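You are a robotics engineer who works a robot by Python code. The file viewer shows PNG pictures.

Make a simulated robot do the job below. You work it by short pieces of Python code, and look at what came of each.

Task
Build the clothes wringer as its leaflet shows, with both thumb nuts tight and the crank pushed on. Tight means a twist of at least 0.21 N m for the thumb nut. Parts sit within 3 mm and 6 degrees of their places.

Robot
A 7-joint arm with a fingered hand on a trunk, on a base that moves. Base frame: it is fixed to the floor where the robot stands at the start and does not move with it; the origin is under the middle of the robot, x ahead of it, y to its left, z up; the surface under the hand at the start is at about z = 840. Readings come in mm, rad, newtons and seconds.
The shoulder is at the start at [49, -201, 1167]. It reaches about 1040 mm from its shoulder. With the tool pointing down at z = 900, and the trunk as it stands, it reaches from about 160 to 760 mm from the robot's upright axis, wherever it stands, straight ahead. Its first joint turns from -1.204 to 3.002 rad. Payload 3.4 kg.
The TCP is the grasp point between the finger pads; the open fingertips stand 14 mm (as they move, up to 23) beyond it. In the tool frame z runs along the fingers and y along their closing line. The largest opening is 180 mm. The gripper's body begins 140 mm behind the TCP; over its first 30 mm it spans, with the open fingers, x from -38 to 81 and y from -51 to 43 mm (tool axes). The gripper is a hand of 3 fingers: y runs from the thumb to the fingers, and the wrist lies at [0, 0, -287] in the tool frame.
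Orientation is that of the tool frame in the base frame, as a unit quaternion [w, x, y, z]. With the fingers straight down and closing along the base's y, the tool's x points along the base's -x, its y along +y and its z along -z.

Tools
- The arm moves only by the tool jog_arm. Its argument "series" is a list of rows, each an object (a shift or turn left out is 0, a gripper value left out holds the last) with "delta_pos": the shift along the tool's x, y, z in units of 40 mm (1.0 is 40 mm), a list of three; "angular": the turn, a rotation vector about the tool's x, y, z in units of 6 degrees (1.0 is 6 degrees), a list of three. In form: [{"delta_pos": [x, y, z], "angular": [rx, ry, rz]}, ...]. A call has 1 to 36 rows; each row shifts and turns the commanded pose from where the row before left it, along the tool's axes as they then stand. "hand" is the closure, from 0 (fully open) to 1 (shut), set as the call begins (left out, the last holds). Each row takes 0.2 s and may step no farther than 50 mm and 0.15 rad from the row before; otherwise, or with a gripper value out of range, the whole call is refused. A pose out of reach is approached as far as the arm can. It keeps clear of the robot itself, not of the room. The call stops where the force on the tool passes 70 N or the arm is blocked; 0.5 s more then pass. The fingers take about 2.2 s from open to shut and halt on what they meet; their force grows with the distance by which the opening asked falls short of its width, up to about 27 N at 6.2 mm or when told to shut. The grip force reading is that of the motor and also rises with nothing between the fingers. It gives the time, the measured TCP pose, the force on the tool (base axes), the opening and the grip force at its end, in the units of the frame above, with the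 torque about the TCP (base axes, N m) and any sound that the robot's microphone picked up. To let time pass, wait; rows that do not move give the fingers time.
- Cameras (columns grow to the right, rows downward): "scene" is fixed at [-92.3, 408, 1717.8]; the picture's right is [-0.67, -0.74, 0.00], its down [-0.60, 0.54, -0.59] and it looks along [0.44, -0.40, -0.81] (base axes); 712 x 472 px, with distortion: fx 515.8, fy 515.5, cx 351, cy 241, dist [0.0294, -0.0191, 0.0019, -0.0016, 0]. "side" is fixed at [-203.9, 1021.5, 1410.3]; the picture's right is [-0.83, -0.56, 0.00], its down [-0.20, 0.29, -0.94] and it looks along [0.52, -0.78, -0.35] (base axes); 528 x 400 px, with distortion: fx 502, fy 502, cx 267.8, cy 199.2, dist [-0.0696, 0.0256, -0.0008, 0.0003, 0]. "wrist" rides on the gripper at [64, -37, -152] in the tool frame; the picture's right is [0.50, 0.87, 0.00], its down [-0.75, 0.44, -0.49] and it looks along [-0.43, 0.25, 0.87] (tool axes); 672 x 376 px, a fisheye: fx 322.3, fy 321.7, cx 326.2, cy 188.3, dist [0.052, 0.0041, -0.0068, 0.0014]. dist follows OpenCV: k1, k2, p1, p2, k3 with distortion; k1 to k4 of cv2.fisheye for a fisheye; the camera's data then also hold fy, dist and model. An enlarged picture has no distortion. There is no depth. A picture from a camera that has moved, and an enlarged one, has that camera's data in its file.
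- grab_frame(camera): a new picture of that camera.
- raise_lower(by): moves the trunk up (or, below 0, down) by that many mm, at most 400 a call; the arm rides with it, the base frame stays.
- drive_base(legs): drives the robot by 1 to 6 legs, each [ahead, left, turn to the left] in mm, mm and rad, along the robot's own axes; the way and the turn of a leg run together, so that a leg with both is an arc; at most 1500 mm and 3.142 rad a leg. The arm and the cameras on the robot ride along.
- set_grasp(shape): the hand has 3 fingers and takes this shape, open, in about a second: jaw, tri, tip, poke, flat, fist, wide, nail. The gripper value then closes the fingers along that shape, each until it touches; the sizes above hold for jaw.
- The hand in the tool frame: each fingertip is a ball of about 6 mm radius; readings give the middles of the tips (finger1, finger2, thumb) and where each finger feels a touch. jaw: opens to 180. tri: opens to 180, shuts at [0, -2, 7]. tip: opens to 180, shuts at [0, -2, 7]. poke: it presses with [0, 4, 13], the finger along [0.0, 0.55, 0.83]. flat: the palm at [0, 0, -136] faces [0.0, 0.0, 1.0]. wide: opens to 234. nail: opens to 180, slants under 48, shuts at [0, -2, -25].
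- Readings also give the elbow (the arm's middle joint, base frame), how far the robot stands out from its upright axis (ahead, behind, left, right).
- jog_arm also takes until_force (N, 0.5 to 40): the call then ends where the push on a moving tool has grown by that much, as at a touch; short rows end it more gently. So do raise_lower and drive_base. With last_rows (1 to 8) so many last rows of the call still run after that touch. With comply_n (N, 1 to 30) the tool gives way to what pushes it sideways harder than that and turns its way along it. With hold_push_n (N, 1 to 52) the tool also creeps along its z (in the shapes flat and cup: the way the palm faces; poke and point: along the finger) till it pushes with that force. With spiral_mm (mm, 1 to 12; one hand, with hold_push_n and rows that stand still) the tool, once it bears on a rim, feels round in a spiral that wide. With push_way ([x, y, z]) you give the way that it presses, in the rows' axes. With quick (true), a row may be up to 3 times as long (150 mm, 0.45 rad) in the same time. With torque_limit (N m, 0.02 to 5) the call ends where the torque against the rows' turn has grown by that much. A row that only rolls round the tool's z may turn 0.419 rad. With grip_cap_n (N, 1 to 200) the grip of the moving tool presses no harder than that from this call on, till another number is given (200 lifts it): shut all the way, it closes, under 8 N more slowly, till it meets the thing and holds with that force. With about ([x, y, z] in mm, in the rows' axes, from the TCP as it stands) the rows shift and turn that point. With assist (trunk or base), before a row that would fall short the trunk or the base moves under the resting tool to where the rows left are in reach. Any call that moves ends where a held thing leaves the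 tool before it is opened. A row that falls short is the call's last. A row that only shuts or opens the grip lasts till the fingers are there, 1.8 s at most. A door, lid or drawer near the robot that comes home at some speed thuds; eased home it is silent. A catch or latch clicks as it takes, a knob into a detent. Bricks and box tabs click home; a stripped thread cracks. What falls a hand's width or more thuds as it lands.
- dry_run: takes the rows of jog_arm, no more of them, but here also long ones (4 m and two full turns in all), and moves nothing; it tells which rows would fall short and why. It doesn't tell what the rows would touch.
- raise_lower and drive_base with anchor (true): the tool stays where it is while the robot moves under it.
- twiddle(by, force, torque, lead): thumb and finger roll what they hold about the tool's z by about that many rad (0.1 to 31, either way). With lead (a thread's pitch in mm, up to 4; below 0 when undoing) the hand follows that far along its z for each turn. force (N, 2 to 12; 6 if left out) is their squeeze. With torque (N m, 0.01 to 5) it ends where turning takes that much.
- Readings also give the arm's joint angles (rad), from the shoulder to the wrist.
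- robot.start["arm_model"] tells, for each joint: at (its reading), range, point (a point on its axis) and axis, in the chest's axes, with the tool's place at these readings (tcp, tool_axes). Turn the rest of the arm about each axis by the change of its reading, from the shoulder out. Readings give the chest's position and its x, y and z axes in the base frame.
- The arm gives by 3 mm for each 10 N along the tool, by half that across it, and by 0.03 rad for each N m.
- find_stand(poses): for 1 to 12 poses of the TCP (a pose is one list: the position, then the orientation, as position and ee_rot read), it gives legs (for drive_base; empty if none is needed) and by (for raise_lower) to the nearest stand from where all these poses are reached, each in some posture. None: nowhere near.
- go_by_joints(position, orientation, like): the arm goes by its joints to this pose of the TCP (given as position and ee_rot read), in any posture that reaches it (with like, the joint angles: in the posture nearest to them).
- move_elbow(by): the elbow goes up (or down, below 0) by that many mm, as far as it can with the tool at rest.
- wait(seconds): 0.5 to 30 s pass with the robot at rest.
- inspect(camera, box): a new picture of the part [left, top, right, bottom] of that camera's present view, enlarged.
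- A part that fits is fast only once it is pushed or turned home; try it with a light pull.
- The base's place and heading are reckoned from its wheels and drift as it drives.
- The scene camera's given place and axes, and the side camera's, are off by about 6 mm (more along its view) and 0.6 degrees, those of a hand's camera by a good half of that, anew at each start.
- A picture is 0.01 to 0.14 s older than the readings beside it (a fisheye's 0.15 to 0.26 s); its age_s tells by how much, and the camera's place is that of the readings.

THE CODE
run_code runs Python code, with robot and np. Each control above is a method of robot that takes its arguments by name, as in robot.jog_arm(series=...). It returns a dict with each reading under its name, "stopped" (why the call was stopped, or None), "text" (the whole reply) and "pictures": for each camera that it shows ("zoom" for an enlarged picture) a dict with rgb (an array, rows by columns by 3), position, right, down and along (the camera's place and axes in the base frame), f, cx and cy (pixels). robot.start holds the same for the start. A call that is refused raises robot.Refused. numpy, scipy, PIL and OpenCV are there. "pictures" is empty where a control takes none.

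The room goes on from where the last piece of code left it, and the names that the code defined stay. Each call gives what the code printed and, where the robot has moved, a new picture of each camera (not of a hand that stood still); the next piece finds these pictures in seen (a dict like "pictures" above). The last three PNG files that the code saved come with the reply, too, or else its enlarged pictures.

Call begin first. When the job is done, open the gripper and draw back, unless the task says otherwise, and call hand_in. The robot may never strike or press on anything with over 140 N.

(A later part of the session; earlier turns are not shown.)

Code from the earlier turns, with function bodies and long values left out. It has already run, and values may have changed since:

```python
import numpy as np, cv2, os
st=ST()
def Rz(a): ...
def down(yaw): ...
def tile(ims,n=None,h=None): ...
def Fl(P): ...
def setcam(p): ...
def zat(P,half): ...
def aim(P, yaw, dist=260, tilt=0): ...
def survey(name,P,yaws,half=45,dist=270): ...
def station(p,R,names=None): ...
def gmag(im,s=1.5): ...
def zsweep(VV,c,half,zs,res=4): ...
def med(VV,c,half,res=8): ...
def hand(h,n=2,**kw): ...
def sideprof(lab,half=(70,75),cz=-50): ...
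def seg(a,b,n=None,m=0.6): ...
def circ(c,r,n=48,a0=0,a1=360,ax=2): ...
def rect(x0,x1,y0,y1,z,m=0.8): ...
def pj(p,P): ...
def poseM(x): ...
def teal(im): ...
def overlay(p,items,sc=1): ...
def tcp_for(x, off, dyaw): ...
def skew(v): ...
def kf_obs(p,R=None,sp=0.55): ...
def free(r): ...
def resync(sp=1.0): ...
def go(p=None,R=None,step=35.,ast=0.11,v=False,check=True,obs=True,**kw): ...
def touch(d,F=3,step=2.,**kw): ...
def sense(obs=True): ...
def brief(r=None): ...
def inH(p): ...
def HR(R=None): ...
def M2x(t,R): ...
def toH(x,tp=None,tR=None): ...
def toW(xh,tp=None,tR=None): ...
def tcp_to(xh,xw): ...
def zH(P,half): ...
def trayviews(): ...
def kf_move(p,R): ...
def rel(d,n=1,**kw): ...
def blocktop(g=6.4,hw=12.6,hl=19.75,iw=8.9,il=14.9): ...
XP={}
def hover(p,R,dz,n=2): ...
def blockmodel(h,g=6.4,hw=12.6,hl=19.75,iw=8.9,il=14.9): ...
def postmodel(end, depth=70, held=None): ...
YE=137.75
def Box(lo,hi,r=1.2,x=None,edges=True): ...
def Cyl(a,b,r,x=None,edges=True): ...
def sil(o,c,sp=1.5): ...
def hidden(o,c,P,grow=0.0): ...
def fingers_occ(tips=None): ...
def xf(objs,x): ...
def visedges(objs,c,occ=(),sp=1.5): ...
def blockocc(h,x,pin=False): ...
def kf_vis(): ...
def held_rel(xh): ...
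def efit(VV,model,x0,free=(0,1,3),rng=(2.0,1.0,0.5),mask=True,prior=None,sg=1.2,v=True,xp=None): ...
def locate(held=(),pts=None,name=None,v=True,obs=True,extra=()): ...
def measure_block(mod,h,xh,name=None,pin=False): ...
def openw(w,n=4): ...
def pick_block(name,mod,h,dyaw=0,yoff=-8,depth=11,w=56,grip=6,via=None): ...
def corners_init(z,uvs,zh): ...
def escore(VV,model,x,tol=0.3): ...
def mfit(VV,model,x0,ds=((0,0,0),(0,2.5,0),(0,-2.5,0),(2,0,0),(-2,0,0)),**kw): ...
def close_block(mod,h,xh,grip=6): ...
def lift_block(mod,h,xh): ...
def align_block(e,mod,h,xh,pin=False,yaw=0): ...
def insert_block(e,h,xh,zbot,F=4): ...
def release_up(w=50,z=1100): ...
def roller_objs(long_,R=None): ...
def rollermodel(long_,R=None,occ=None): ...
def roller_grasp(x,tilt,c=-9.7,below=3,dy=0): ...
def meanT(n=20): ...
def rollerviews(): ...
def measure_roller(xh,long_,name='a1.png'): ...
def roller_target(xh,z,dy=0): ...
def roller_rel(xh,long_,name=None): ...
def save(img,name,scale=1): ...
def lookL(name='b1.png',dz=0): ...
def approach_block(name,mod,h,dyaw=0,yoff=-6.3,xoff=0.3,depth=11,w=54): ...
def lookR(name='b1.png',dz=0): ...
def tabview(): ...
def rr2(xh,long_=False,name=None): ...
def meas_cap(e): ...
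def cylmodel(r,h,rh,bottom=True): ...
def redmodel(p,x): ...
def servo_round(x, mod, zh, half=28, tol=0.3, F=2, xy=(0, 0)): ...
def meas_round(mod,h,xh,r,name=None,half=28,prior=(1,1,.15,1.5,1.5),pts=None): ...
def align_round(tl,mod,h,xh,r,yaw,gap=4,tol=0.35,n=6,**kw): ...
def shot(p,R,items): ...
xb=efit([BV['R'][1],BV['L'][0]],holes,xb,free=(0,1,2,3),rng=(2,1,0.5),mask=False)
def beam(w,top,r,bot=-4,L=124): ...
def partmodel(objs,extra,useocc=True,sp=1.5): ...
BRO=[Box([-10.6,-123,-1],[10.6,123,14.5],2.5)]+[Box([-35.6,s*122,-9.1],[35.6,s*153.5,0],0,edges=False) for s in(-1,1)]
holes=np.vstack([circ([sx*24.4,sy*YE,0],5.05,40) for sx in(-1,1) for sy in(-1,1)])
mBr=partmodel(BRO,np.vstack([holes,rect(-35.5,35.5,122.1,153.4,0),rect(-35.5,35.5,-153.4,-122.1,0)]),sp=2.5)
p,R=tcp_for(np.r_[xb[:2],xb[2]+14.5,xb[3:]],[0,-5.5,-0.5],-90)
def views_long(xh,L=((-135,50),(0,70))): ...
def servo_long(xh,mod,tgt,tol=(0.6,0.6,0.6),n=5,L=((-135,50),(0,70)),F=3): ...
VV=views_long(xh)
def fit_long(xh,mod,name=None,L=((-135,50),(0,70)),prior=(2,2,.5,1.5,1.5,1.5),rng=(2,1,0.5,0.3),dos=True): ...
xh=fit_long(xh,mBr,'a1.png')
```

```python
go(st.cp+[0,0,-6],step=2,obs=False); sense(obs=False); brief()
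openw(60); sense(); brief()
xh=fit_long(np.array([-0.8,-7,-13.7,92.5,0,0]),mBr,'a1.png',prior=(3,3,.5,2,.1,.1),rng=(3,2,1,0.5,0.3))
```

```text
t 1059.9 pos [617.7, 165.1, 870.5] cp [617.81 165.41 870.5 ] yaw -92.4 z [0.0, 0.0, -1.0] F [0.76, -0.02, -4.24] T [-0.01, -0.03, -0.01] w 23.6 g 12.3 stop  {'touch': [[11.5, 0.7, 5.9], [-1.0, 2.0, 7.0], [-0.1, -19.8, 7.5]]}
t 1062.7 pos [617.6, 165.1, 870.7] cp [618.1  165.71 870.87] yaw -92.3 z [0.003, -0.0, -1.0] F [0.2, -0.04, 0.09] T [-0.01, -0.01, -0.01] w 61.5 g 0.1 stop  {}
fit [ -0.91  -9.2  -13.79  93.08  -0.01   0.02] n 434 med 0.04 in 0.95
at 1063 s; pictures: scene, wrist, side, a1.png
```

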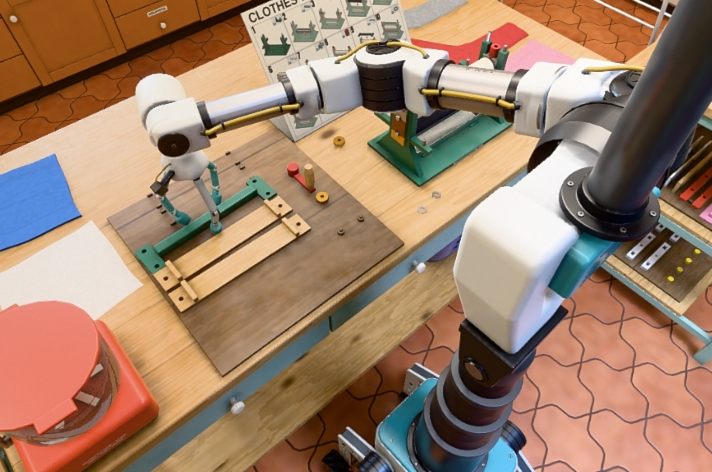

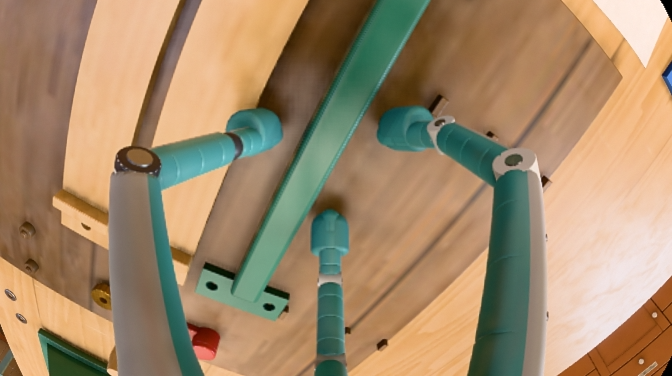

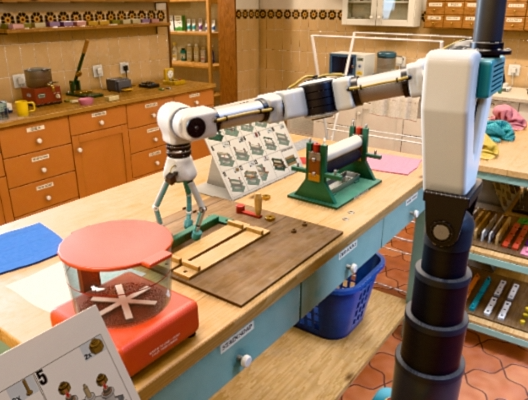

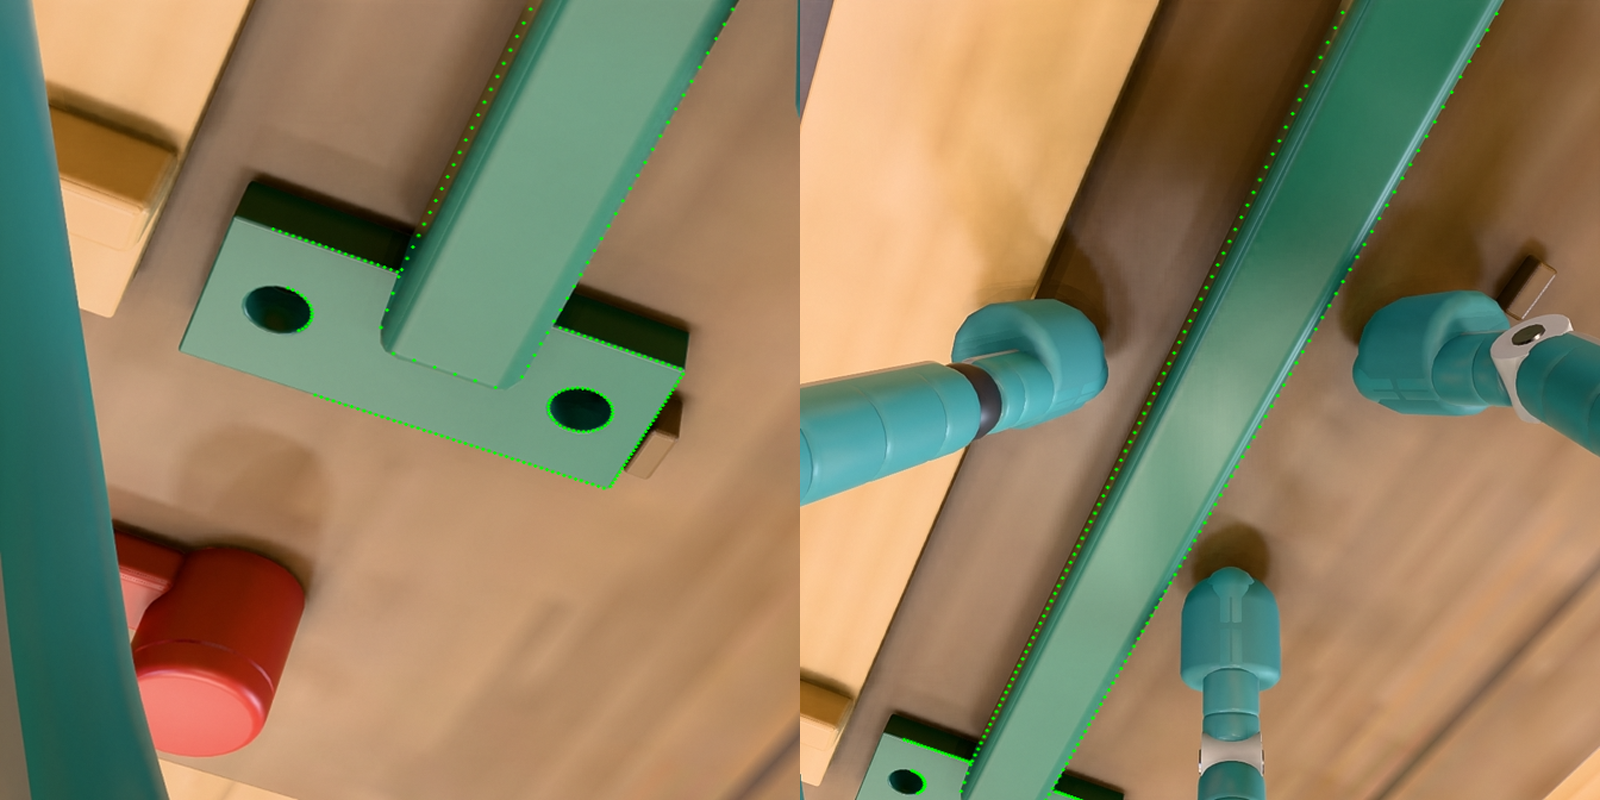

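```python
xh=servo_long(xh,mBr,[0,-11.0,-13.5,90])
for k in range(3):
    hand(1,5,grip_cap_n=3); print(st.r['fingertips'],st.r.get('touch'),st.r['finger_force'] if 'finger_force' in st.r else '')
for g in (8,16,200):
    hand(1,5,grip_cap_n=g); print(g,st.r['fingertips']); brief()
xh=fit_long(xh,mBr,'a1.png')
```

```text
fit [ -1.52 -11.1  -12.79  90.27  -0.01   0.02] n 396 med 0.07 in 0.80
fit [ -0.99 -10.9  -12.84  90.25  -0.01   0.02] n 394 med 0.09 in 0.79
fit [ -0.28 -10.59 -12.83  90.25  -0.01   0.02] n 393 med 0.08 in 0.78
fit [ -1.02 -11.25 -13.09  90.24  -0.01   0.02] n 393 med 0.08 in 0.85
fit [ -0.55 -11.13 -12.95  90.23  -0.01   0.02] n 392 med 0.10 in 0.84
[[6.6, 4.7, 7.3], [-3.8, 4.6, 6.7], [-0.1, -26.5, 7.1]] [[5.1, 2.0, 6.9], [-3.2, 0.5, 6.8], [0.1, -21.6, 5.8]] 3.1
[[6.6, 4.7, 7.3], [-3.8, 4.6, 6.7], [-0.1, -26.5, 7.1]] [[5.9, 1.0, 7.1], [-3.7, 1.2, 6.1], [0.2, -21.5, 7.0]] 2.5
[[6.6, 4.7, 7.3], [-3.8, 4.6, 6.7], [-0.1, -26.5, 7.1]] [[6.5, 1.0, 6.7], [-3.7, 1.5, 7.0], [0.3, -22.8, 6.6]] 2.9
8 [[5.6, 5.2, 5.8], [-4.0, 4.2, 6.1], [-0.1, -26.5, 7.1]]
t 1074.7 pos [619.9, 168.1, 872.8] cp [619.46 168.96 872.39] yaw -89.3 z [-0.0, 0.003, -1.0] F [2.01, -0.43, -0.04] T [0.01, -0.04, 0.0] w 21.6 g 7.5 stop  {'touch': [[3.9, 2.5, 6.7], [-2.6, 0.8, 6.9], [1.0, -21.6, 7.5]]}
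16 [[5.3, 4.0, 5.3], [-2.3, 3.8, 6.9], [-0.1, -24.6, 5.9]]
t 1076.4 pos [619.6, 167.2, 871.7] cp [619.46 168.96 872.39] yaw -89.3 z [0.001, 0.001, -1.0] F [1.61, -0.78, -0.17] T [0.01, -0.04, 0.02] w 22.1 g 16.0 stop  {'touch': [[3.1, 2.4, 6.0], [-1.5, 2.2, 6.5], [0.2, -22.1, 6.4]]}
200 [[3.8, 4.8, 5.9], [-2.3, 3.8, 6.9], [-0.3, -24.0, 5.6]]
t 1078.8 pos [620.0, 167.4, 871.8] cp [619.46 168.96 872.39] yaw -89.3 z [0.001, 0.001, -1.0] F [-0.55, -0.34, -0.22] T [0.02, -0.1, -0.03] w 21.8 g 26.7 stop  {'touch': [None, None, [0.3, -21.1, 6.8]]}
fit [ -0.29 -10.85 -12.76  90.12   0.06   0.58] n 376 med 0.08 in 0.83
at 1079 s; pictures: scene, wrist, side, a1.png
```

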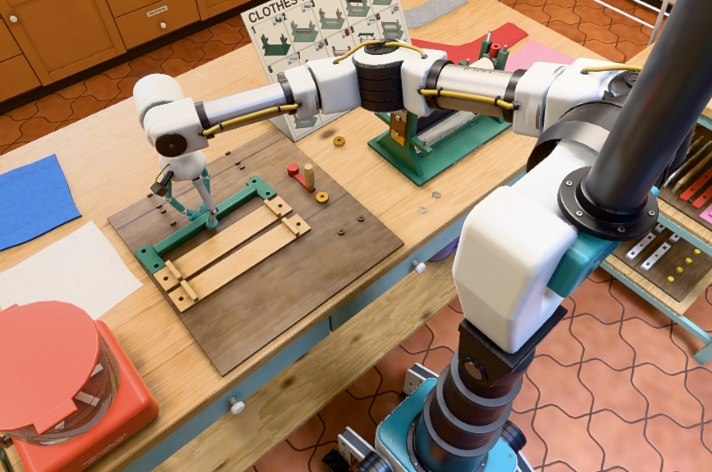

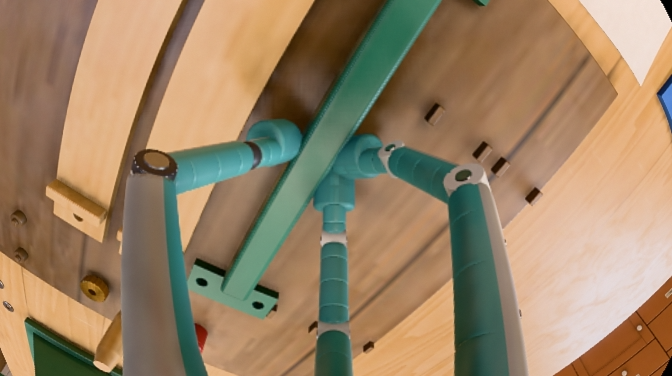

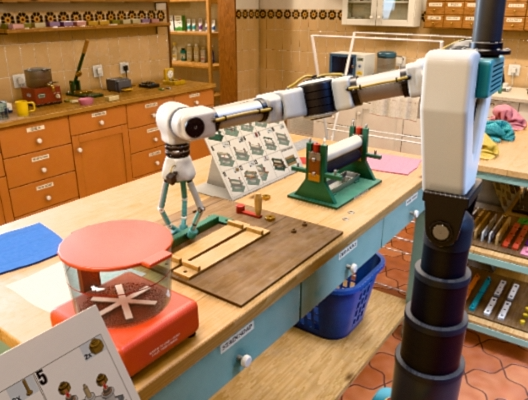

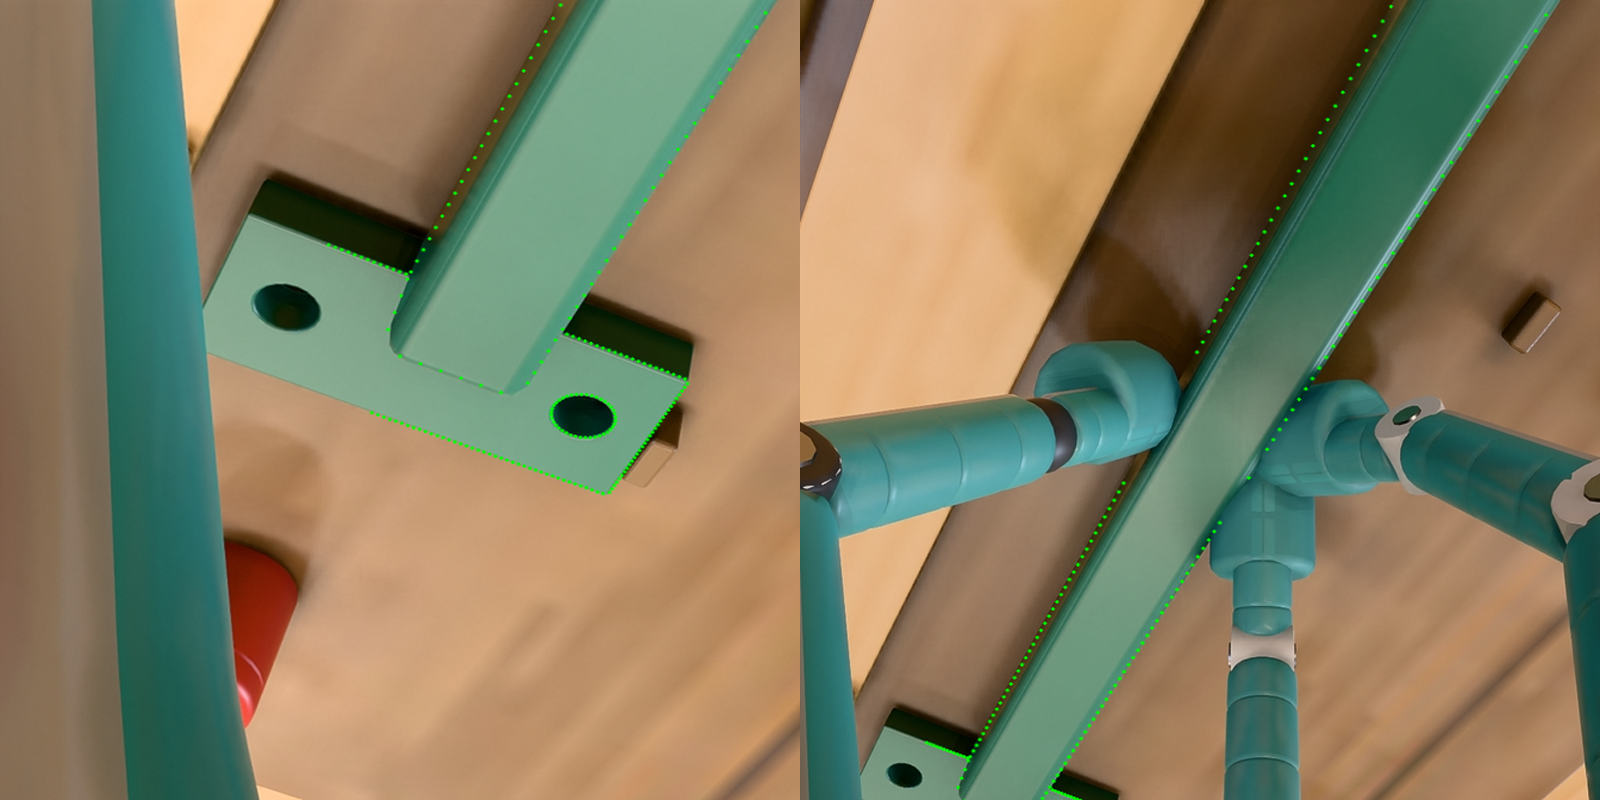

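```python
openw(54,6); xh=fit_long(xh,mBr,prior=(3,3,.5,2,.1,.1))
xh[4:]=0
xh=servo_long(xh,mBr,[0,-5.6,-13.5,90],tol=(0.8,0.5,0.8))
for w in (36,31,27.5,24):
    hand(1-w/180,5,grip_cap_n=200); print(w,st.r['fingertips']); brief()
xh=fit_long(xh,mBr,'a1.png')
```

```text
fit [ -1.31 -11.23 -12.62  90.08   0.06   0.58] n 393 med 0.11 in 0.94
fit [ -0.54  -6.7  -13.07  89.99   0.     0.  ] n 410 med 0.10 in 0.80
fit [ -1.16  -6.51 -13.11  89.97   0.     0.  ] n 409 med 0.11 in 0.83
fit [ -0.53  -6.18 -13.    89.97   0.     0.  ] n 409 med 0.11 in 0.87
fit [ -0.78  -5.27 -13.1   89.95   0.     0.  ] n 409 med 0.11 in 0.86
36 [[21.4, 13.3, 7.1], [-21.9, 12.9, 7.5], [0.0, -25.0, 6.5]]
t 1089.1 pos [613.5, 170.8, 874.5] cp [613.68 171.36 873.93] yaw -89.3 z [-0.0, 0.003, -1.0] F [0.56, 0.0, -0.14] T [0.0, 0.0, -0.06] w 38.3 g 0.0 stop  {}
31 [[10.7, 8.5, 4.8], [-11.0, 8.8, 5.3], [0.0, -20.9, 5.3]]
t 1090.9 pos [614.0, 170.6, 874.3] cp [613.68 171.36 873.93] yaw -89.3 z [-0.0, 0.003, -1.0] F [1.7, 0.07, 0.29] T [-0.02, 0.0, 0.02] w 31.0 g 6.2 stop  {'touch': [[10.4, 4.3, 5.1], [-11.3, 5.9, 4.6], [0.1, -17.3, 5.9]]}
27.5 [[10.7, 7.8, 4.8], [-12.0, 7.6, 6.7], [0.0, -20.9, 5.3]]
t 1092.2 pos [614.9, 171.2, 874.8] cp [613.68 171.36 873.93] yaw -89.3 z [-0.0, 0.003, -1.0] F [2.74, -0.36, 0.09] T [0.03, -0.04, 0.01] w 29.7 g 10.6 stop  {'touch': [[10.4, 3.9, 5.4], [-12.5, 3.5, 6.2], [-0.1, -17.6, 6.5]]}
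24 [[6.0, 7.1, 4.7], [-4.7, 7.3, 4.1], [-0.3, -21.9, 4.9]]
t 1093.8 pos [613.6, 171.1, 874.2] cp [613.68 171.36 873.93] yaw -89.3 z [-0.0, 0.003, -1.0] F [2.4, -0.18, -0.13] T [0.04, -0.08, -0.01] w 29.6 g 25.6 stop  {'touch': [[5.7, 2.6, 5.8], [-5.4, 3.4, 6.1], [-0.1, -19.0, 4.3]]}
fit [  0.67  -4.65 -13.01  90.6    0.34  -0.41] n 255 med 0.05 in 0.89
at 1094 s; pictures: scene, wrist, side, a1.png
```

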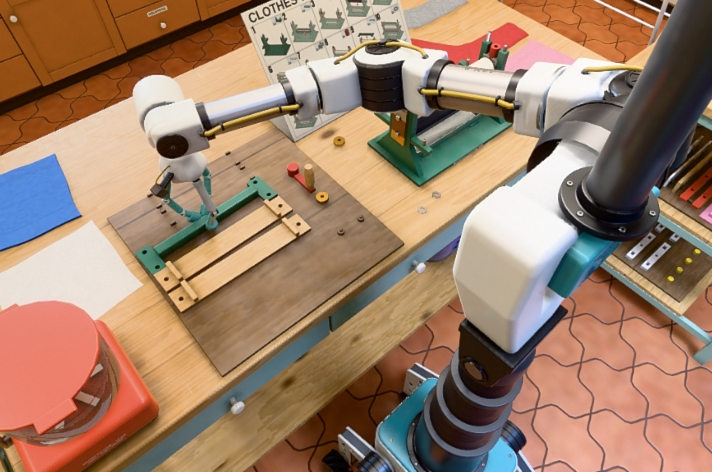

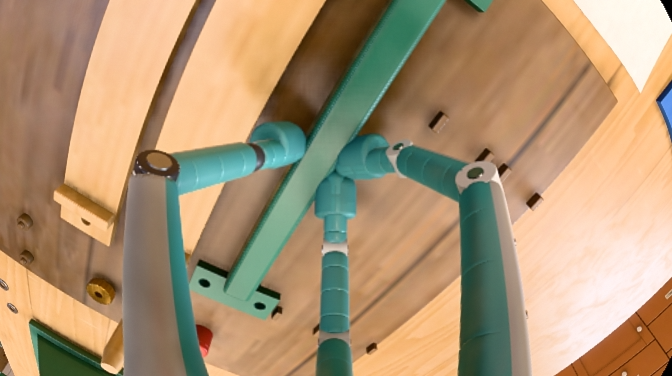

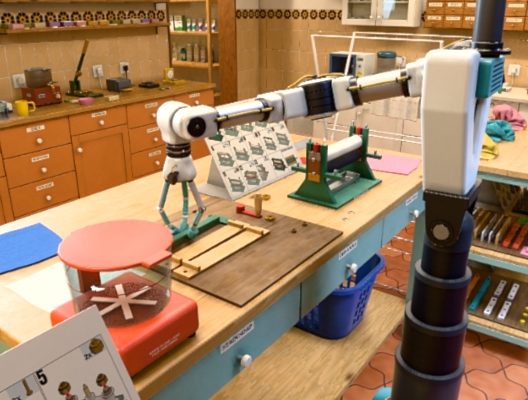

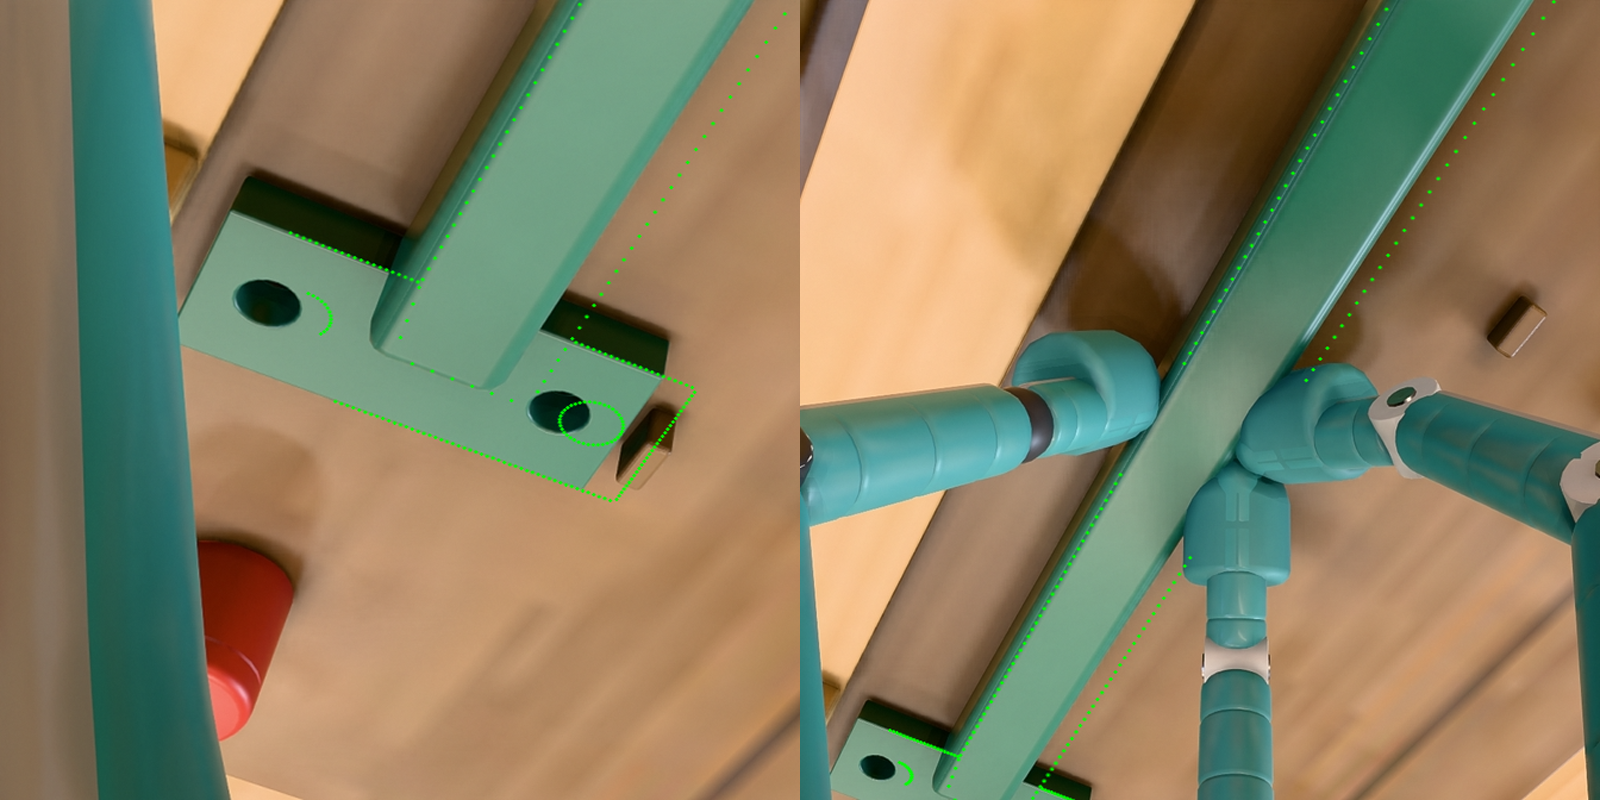

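```python
def fit_long(xh,mod,name=None,L=((-135,50),(0,70)),prior=(2,2,.5,1.5,1.5,1.5),rng=(1.5,0.8,0.5,0.3),dos=True,ms=True):
    if dos: sense(obs=False)
    VV=views_long(xh,L); C=[]
    for dy,dw in ([(0,0),(-2,0),(2,0),(0,-1),(0,1),(-2,-1),(-2,1),(-4,0),(0,2),(0,-2)] if ms else [(0,0)]):
        x=xh.copy(); x[1]+=dy; x[3]+=dw
        x=efit(VV,mod,x,free=range(6),rng=rng,mask=False,prior=list(prior),v=False,xp=xh); C.append((escore(VV,mod,x),st.q,x))
    b=max(C,key=lambda a:a[0]); xh=b[2]; st.q=b[1]; print('fit',xh,'score %.1f in %.2f'%b[:2]); st.VL=VV
    if name: save(tile([overlay(q,[(mod,xh)]) for q in VV],2,800),name)
    return xh
xh=fit_long(np.array([-0.7,-8,-13,90,0,0]),mBr)
go(st.cp+[0,0,14],step=1.5,obs=False); sense(obs=False); brief(); print(st.r['fingertips'])
xh=fit_long(xh,mBr,'a1.png')
```

```text
fit [  0.24  -8.98 -12.78  90.04   0.28   0.33] score 3.3 in 0.98
t 1097.7 pos [613.0, 171.1, 887.7] cp [613.68 171.36 887.93] yaw -89.3 z [0.003, 0.003, -1.0] F [-0.11, 0.23, -8.64] T [0.02, -0.08, -0.02] w 29.2 g 22.9 stop  {'touch': [[6.7, 3.1, 5.1], [-5.8, 2.8, 6.6], [-0.1, -19.0, 4.8]]}
[[5.4, 6.1, 4.3], [-6.1, 6.2, 3.9], [-0.3, -21.9, 4.9]]
fit [  1.7  -10.12 -12.48  89.45   0.99   1.52] score 1.9 in 0.87
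at 1098 s; pictures: scene, wrist, side, a1.png
```

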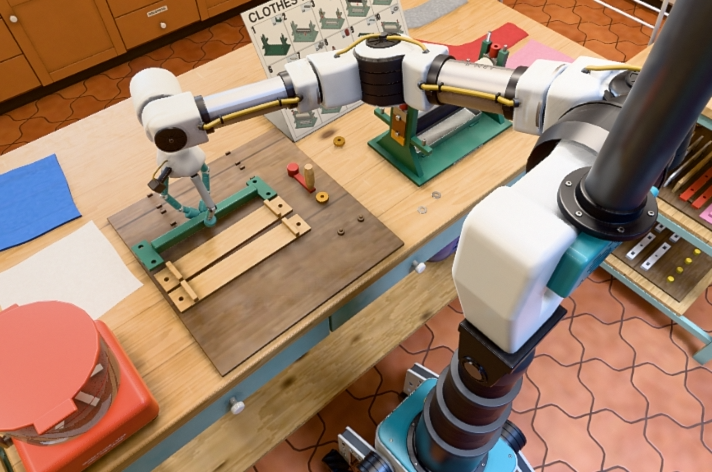

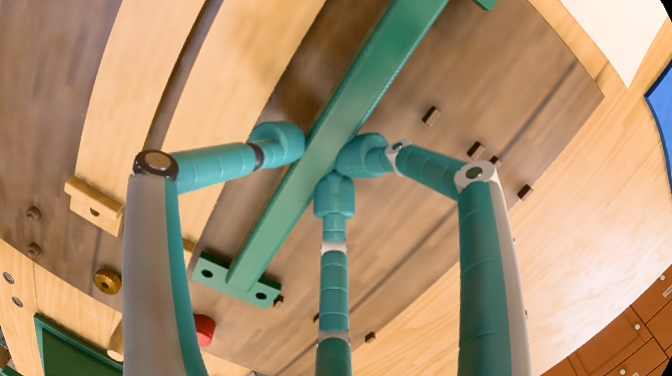

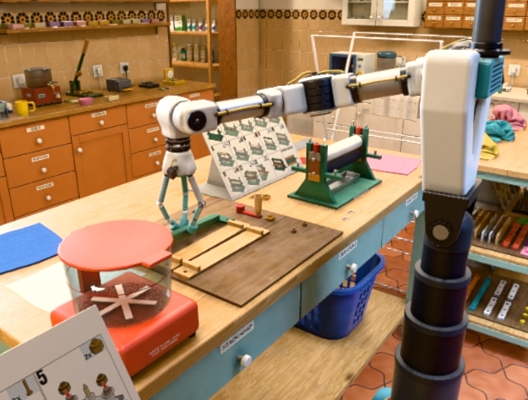

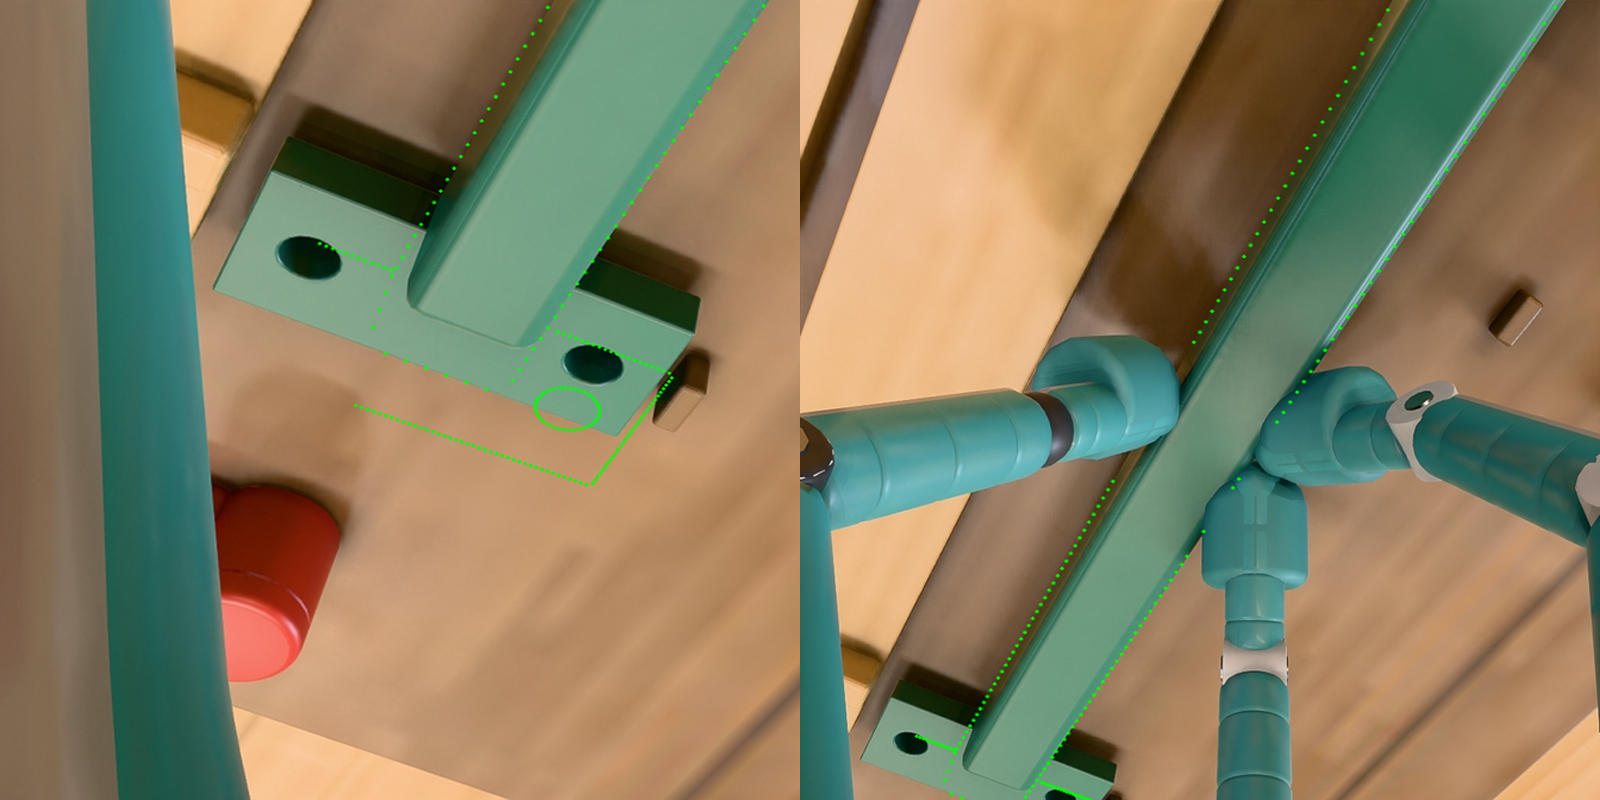

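```python
go(st.cp+[0,0,-15],step=1.5,obs=False); sense(obs=False); brief()
openw(56,6); sense(); brief()
def fit_rest(xw,mod,L=((-135,50),(0,70)),name=None,ds=((0,0),(2,0),(-2,0),(0,2),(0,-2),(4,0),(-4,0))):
    # part lying level at known height
    sense(); x0=toH(xw); VV=views_long(x0,L); C=[]
    for dx,dy in ds:
        x=x0.copy(); x[0]+=dx; x[1]+=dy
        x=efit(VV,mod,x,free=(0,1,3),rng=(2.5,1.2,0.6,0.3),mask=False,v=False); C.append((escore(VV,mod,x),st.q,x))
    b=max(C,key=lambda a:a[0]); xh=b[2]; print('rest',xh,toW(xh),'score %.1f in %.2f'%b[:2])
    if name: save(tile([overlay(q,[(mod,xh)]) for q in VV],2,800),name)
    return xh,toW(xh)
go(st.cp+[0,0,45],step=15)
xh,xb=fit_rest(np.array([605,165,856.7,0.7,0,0]),mBr,name='a1.png')
```

```text
t 1101.0 pos [614.9, 171.1, 874.5] cp [613.68 171.36 872.93] yaw -89.2 z [0.003, 0.0, -1.0] F [0.69, 0.78, -3.08] T [-0.02, -0.13, 0.01] w 29.3 g 23.1 stop  {'touch': [[5.8, 2.9, 6.4], [-6.3, 3.3, 6.0], [0.3, -18.7, 5.1]]}
t 1104.5 pos [614.6, 170.7, 874.8] cp [614.   170.47 874.34] yaw -89.3 z [-0.003, 0.003, -1.0] F [-0.3, 0.0, 0.55] T [0.02, 0.02, 0.01] w 55.7 g 0.1 stop  {}
rest [  3.8   -7.93 -61.6   89.75  -0.07  -0.04] [605.68 165.71 856.7    0.46  -0.     0.  ] score 3.8 in 0.98
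at 1106 s; pictures: scene, wrist, side, a1.png
```

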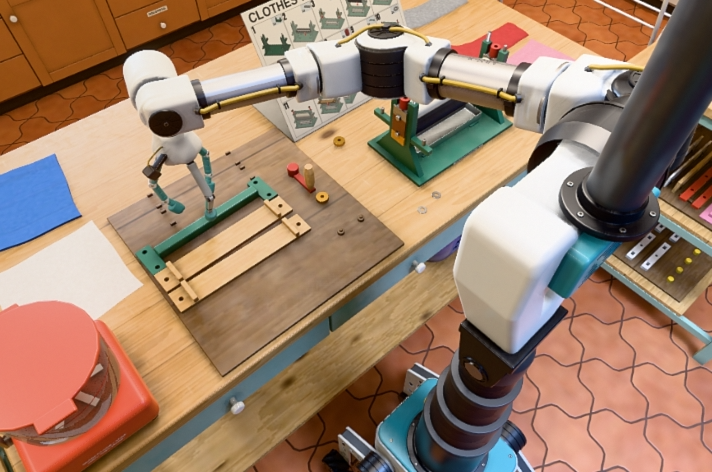

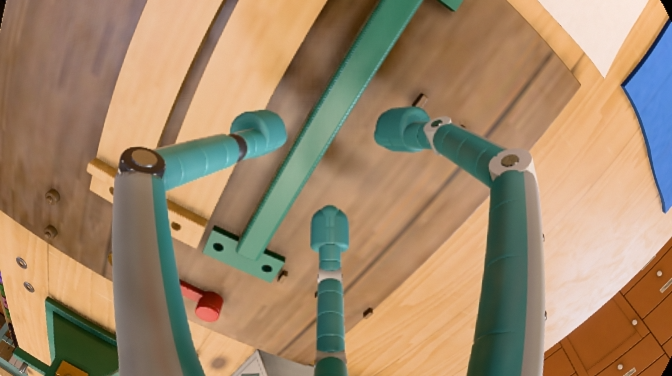

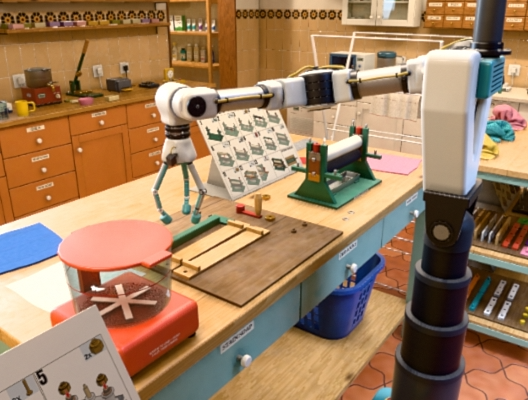

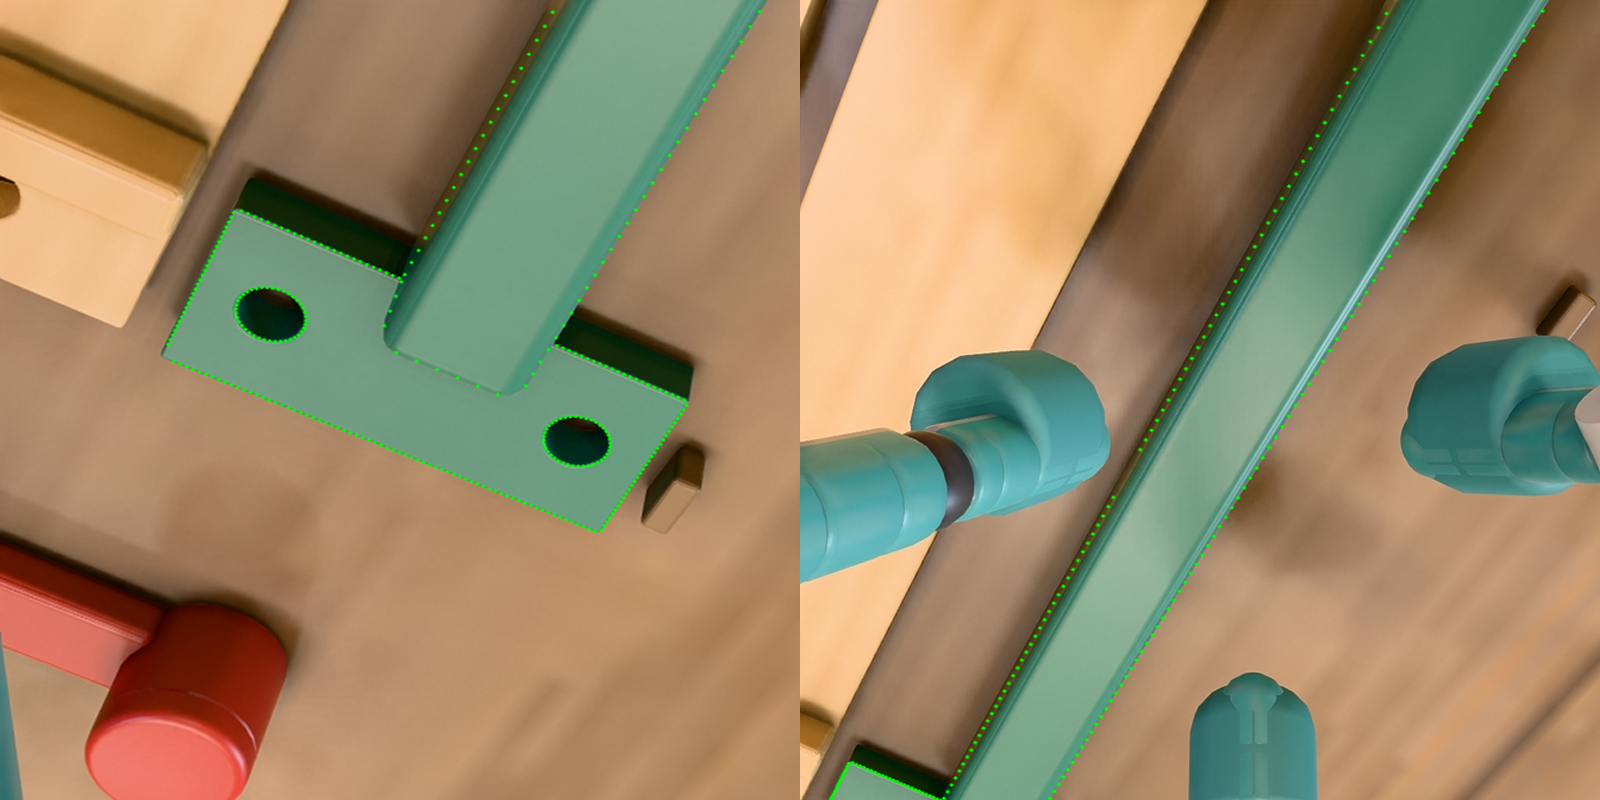

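```python
def views_long(xh,L=((-135,50),(0,70))):
    t,R=poseM(xh); return [inH(zH(t+R@np.array([q[2] if len(q)>2 else 0,q[0],0.]),q[1])) for q in L]
LB=((-135,50),(0,70),(120,40,25))
def servo_rest(xw,mod,tgt,L,tol=0.6,n=5):
    tgt=np.array(tgt,float); p,R=tcp_to(np.r_[tgt,0,0],xw); p=p+(st.cp-st.fp)*[1,1,0]
    go([p[0],p[1],st.cp[2]],R,obs=False); go(p+[0,0,18],R,step=15,obs=False); r=touch([0,0,-18],3,3); assert not r['stopped'],r['text']
    for it in range(n):
        xh,xw2=fit_rest(xw,mod,L=L,ds=((0,0),(1.5,0),(0,1.5),(0,-1.5))); e=xh[:3]-tgt[:3]; dy=xh[3]-tgt[3]
        if np.abs(e[:2]).max()<tol and abs(dy)<0.4 and abs(e[2])<1: break
        go(st.cp+HR()@e*[0.7,0.7,0.5],Rz(dy if abs(dy)>0.4 else 0)@st.cR,obs=False)
    return xh
xh=servo_rest(xb,mBr,[0,-7,-12.3,90],LB)
for w in (38,31,27.5,24):
    hand(1-w/180,5,grip_cap_n=200); print(w,st.r['fingertips']); brief()
xh,_=fit_rest(toW(xh+[0,-1.5,0,0,0,0]),mBr,L=LB,name='a1.png')
```

```text
rest [  1.35  -6.77 -12.49  90.24  -0.16  -0.12] [605.74 165.47 856.7    0.4   -0.     0.  ] score 2.5 in 0.93
rest [  0.81  -6.5  -12.69  90.25  -0.16  -0.09] [606.19 165.07 856.7    0.46  -0.     0.  ] score 2.6 in 0.96
rest [  0.76  -6.9  -12.69  90.24  -0.16  -0.08] [606.24 165.08 856.7    0.46  -0.     0.  ] score 2.5 in 0.96
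rest [ -0.72  -6.95 -12.05  90.24  -0.14  -0.09] [606.24 166.42 856.7    0.4   -0.     0.  ] score 2.4 in 0.95
rest [  0.    -7.13 -12.18  90.23  -0.18  -0.11] [605.82 166.07 856.7    0.44  -0.     0.  ] score 2.4 in 0.97
38 [[22.5, 11.6, 7.1], [-21.5, 12.4, 6.6], [-0.5, -25.5, 8.4]]
t 1115.6 pos [613.3, 165.6, 869.6] cp [613.09 166.11 868.86] yaw -89.8 z [-0.003, 0.003, -1.0] F [-0.13, -0.21, 0.14] T [-0.01, -0.02, -0.03] w 38.1 g 0.1 stop  {}
31 [[16.0, 9.1, 5.9], [-16.5, 9.0, 5.8], [-0.4, -23.0, 7.1]]
t 1117.4 pos [612.9, 165.8, 869.6] cp [613.09 166.11 868.86] yaw -89.8 z [-0.003, 0.003, -1.0] F [-1.19, -0.01, 0.0] T [0.01, 0.03, -0.04] w 32.2 g 7.2 stop  {'touch': [[16.3, 3.9, 5.9], [-17.7, 4.6, 6.0], [0.3, -17.7, 6.6]]}
27.5 [[9.5, 7.6, 5.1], [-10.5, 8.0, 4.2], [-0.2, -21.8, 7.1]]
t 1119.0 pos [613.2, 165.6, 869.3] cp [613.09 166.11 868.86] yaw -89.8 z [-0.003, 0.003, -1.0] F [-1.36, -0.07, 0.23] T [0.0, 0.01, -0.02] w 29.4 g 7.3 stop  {'touch': [[9.4, 3.2, 5.8], [-10.0, 3.9, 3.8], [-0.5, -18.2, 7.4]]}
24 [[6.6, 6.9, 3.6], [-6.6, 7.0, 3.9], [0.9, -22.0, 5.1]]
t 1120.6 pos [612.9, 165.6, 868.2] cp [613.09 166.11 868.86] yaw -89.8 z [-0.003, 0.003, -1.0] F [0.32, 0.23, -0.22] T [0.01, -0.03, 0.0] w 28.3 g 19.3 stop  {'touch': [[6.0, 3.1, 5.1], [-6.9, 2.6, 5.5], [0.0, -19.0, 6.3]]}
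rest [ -0.71  -7.64 -11.01  90.25  -0.12  -0.09] [605.62 166.33 856.7    0.43  -0.     0.  ] score 2.3 in 0.97
at 1121 s; pictures: scene, wrist, side, a1.png
```

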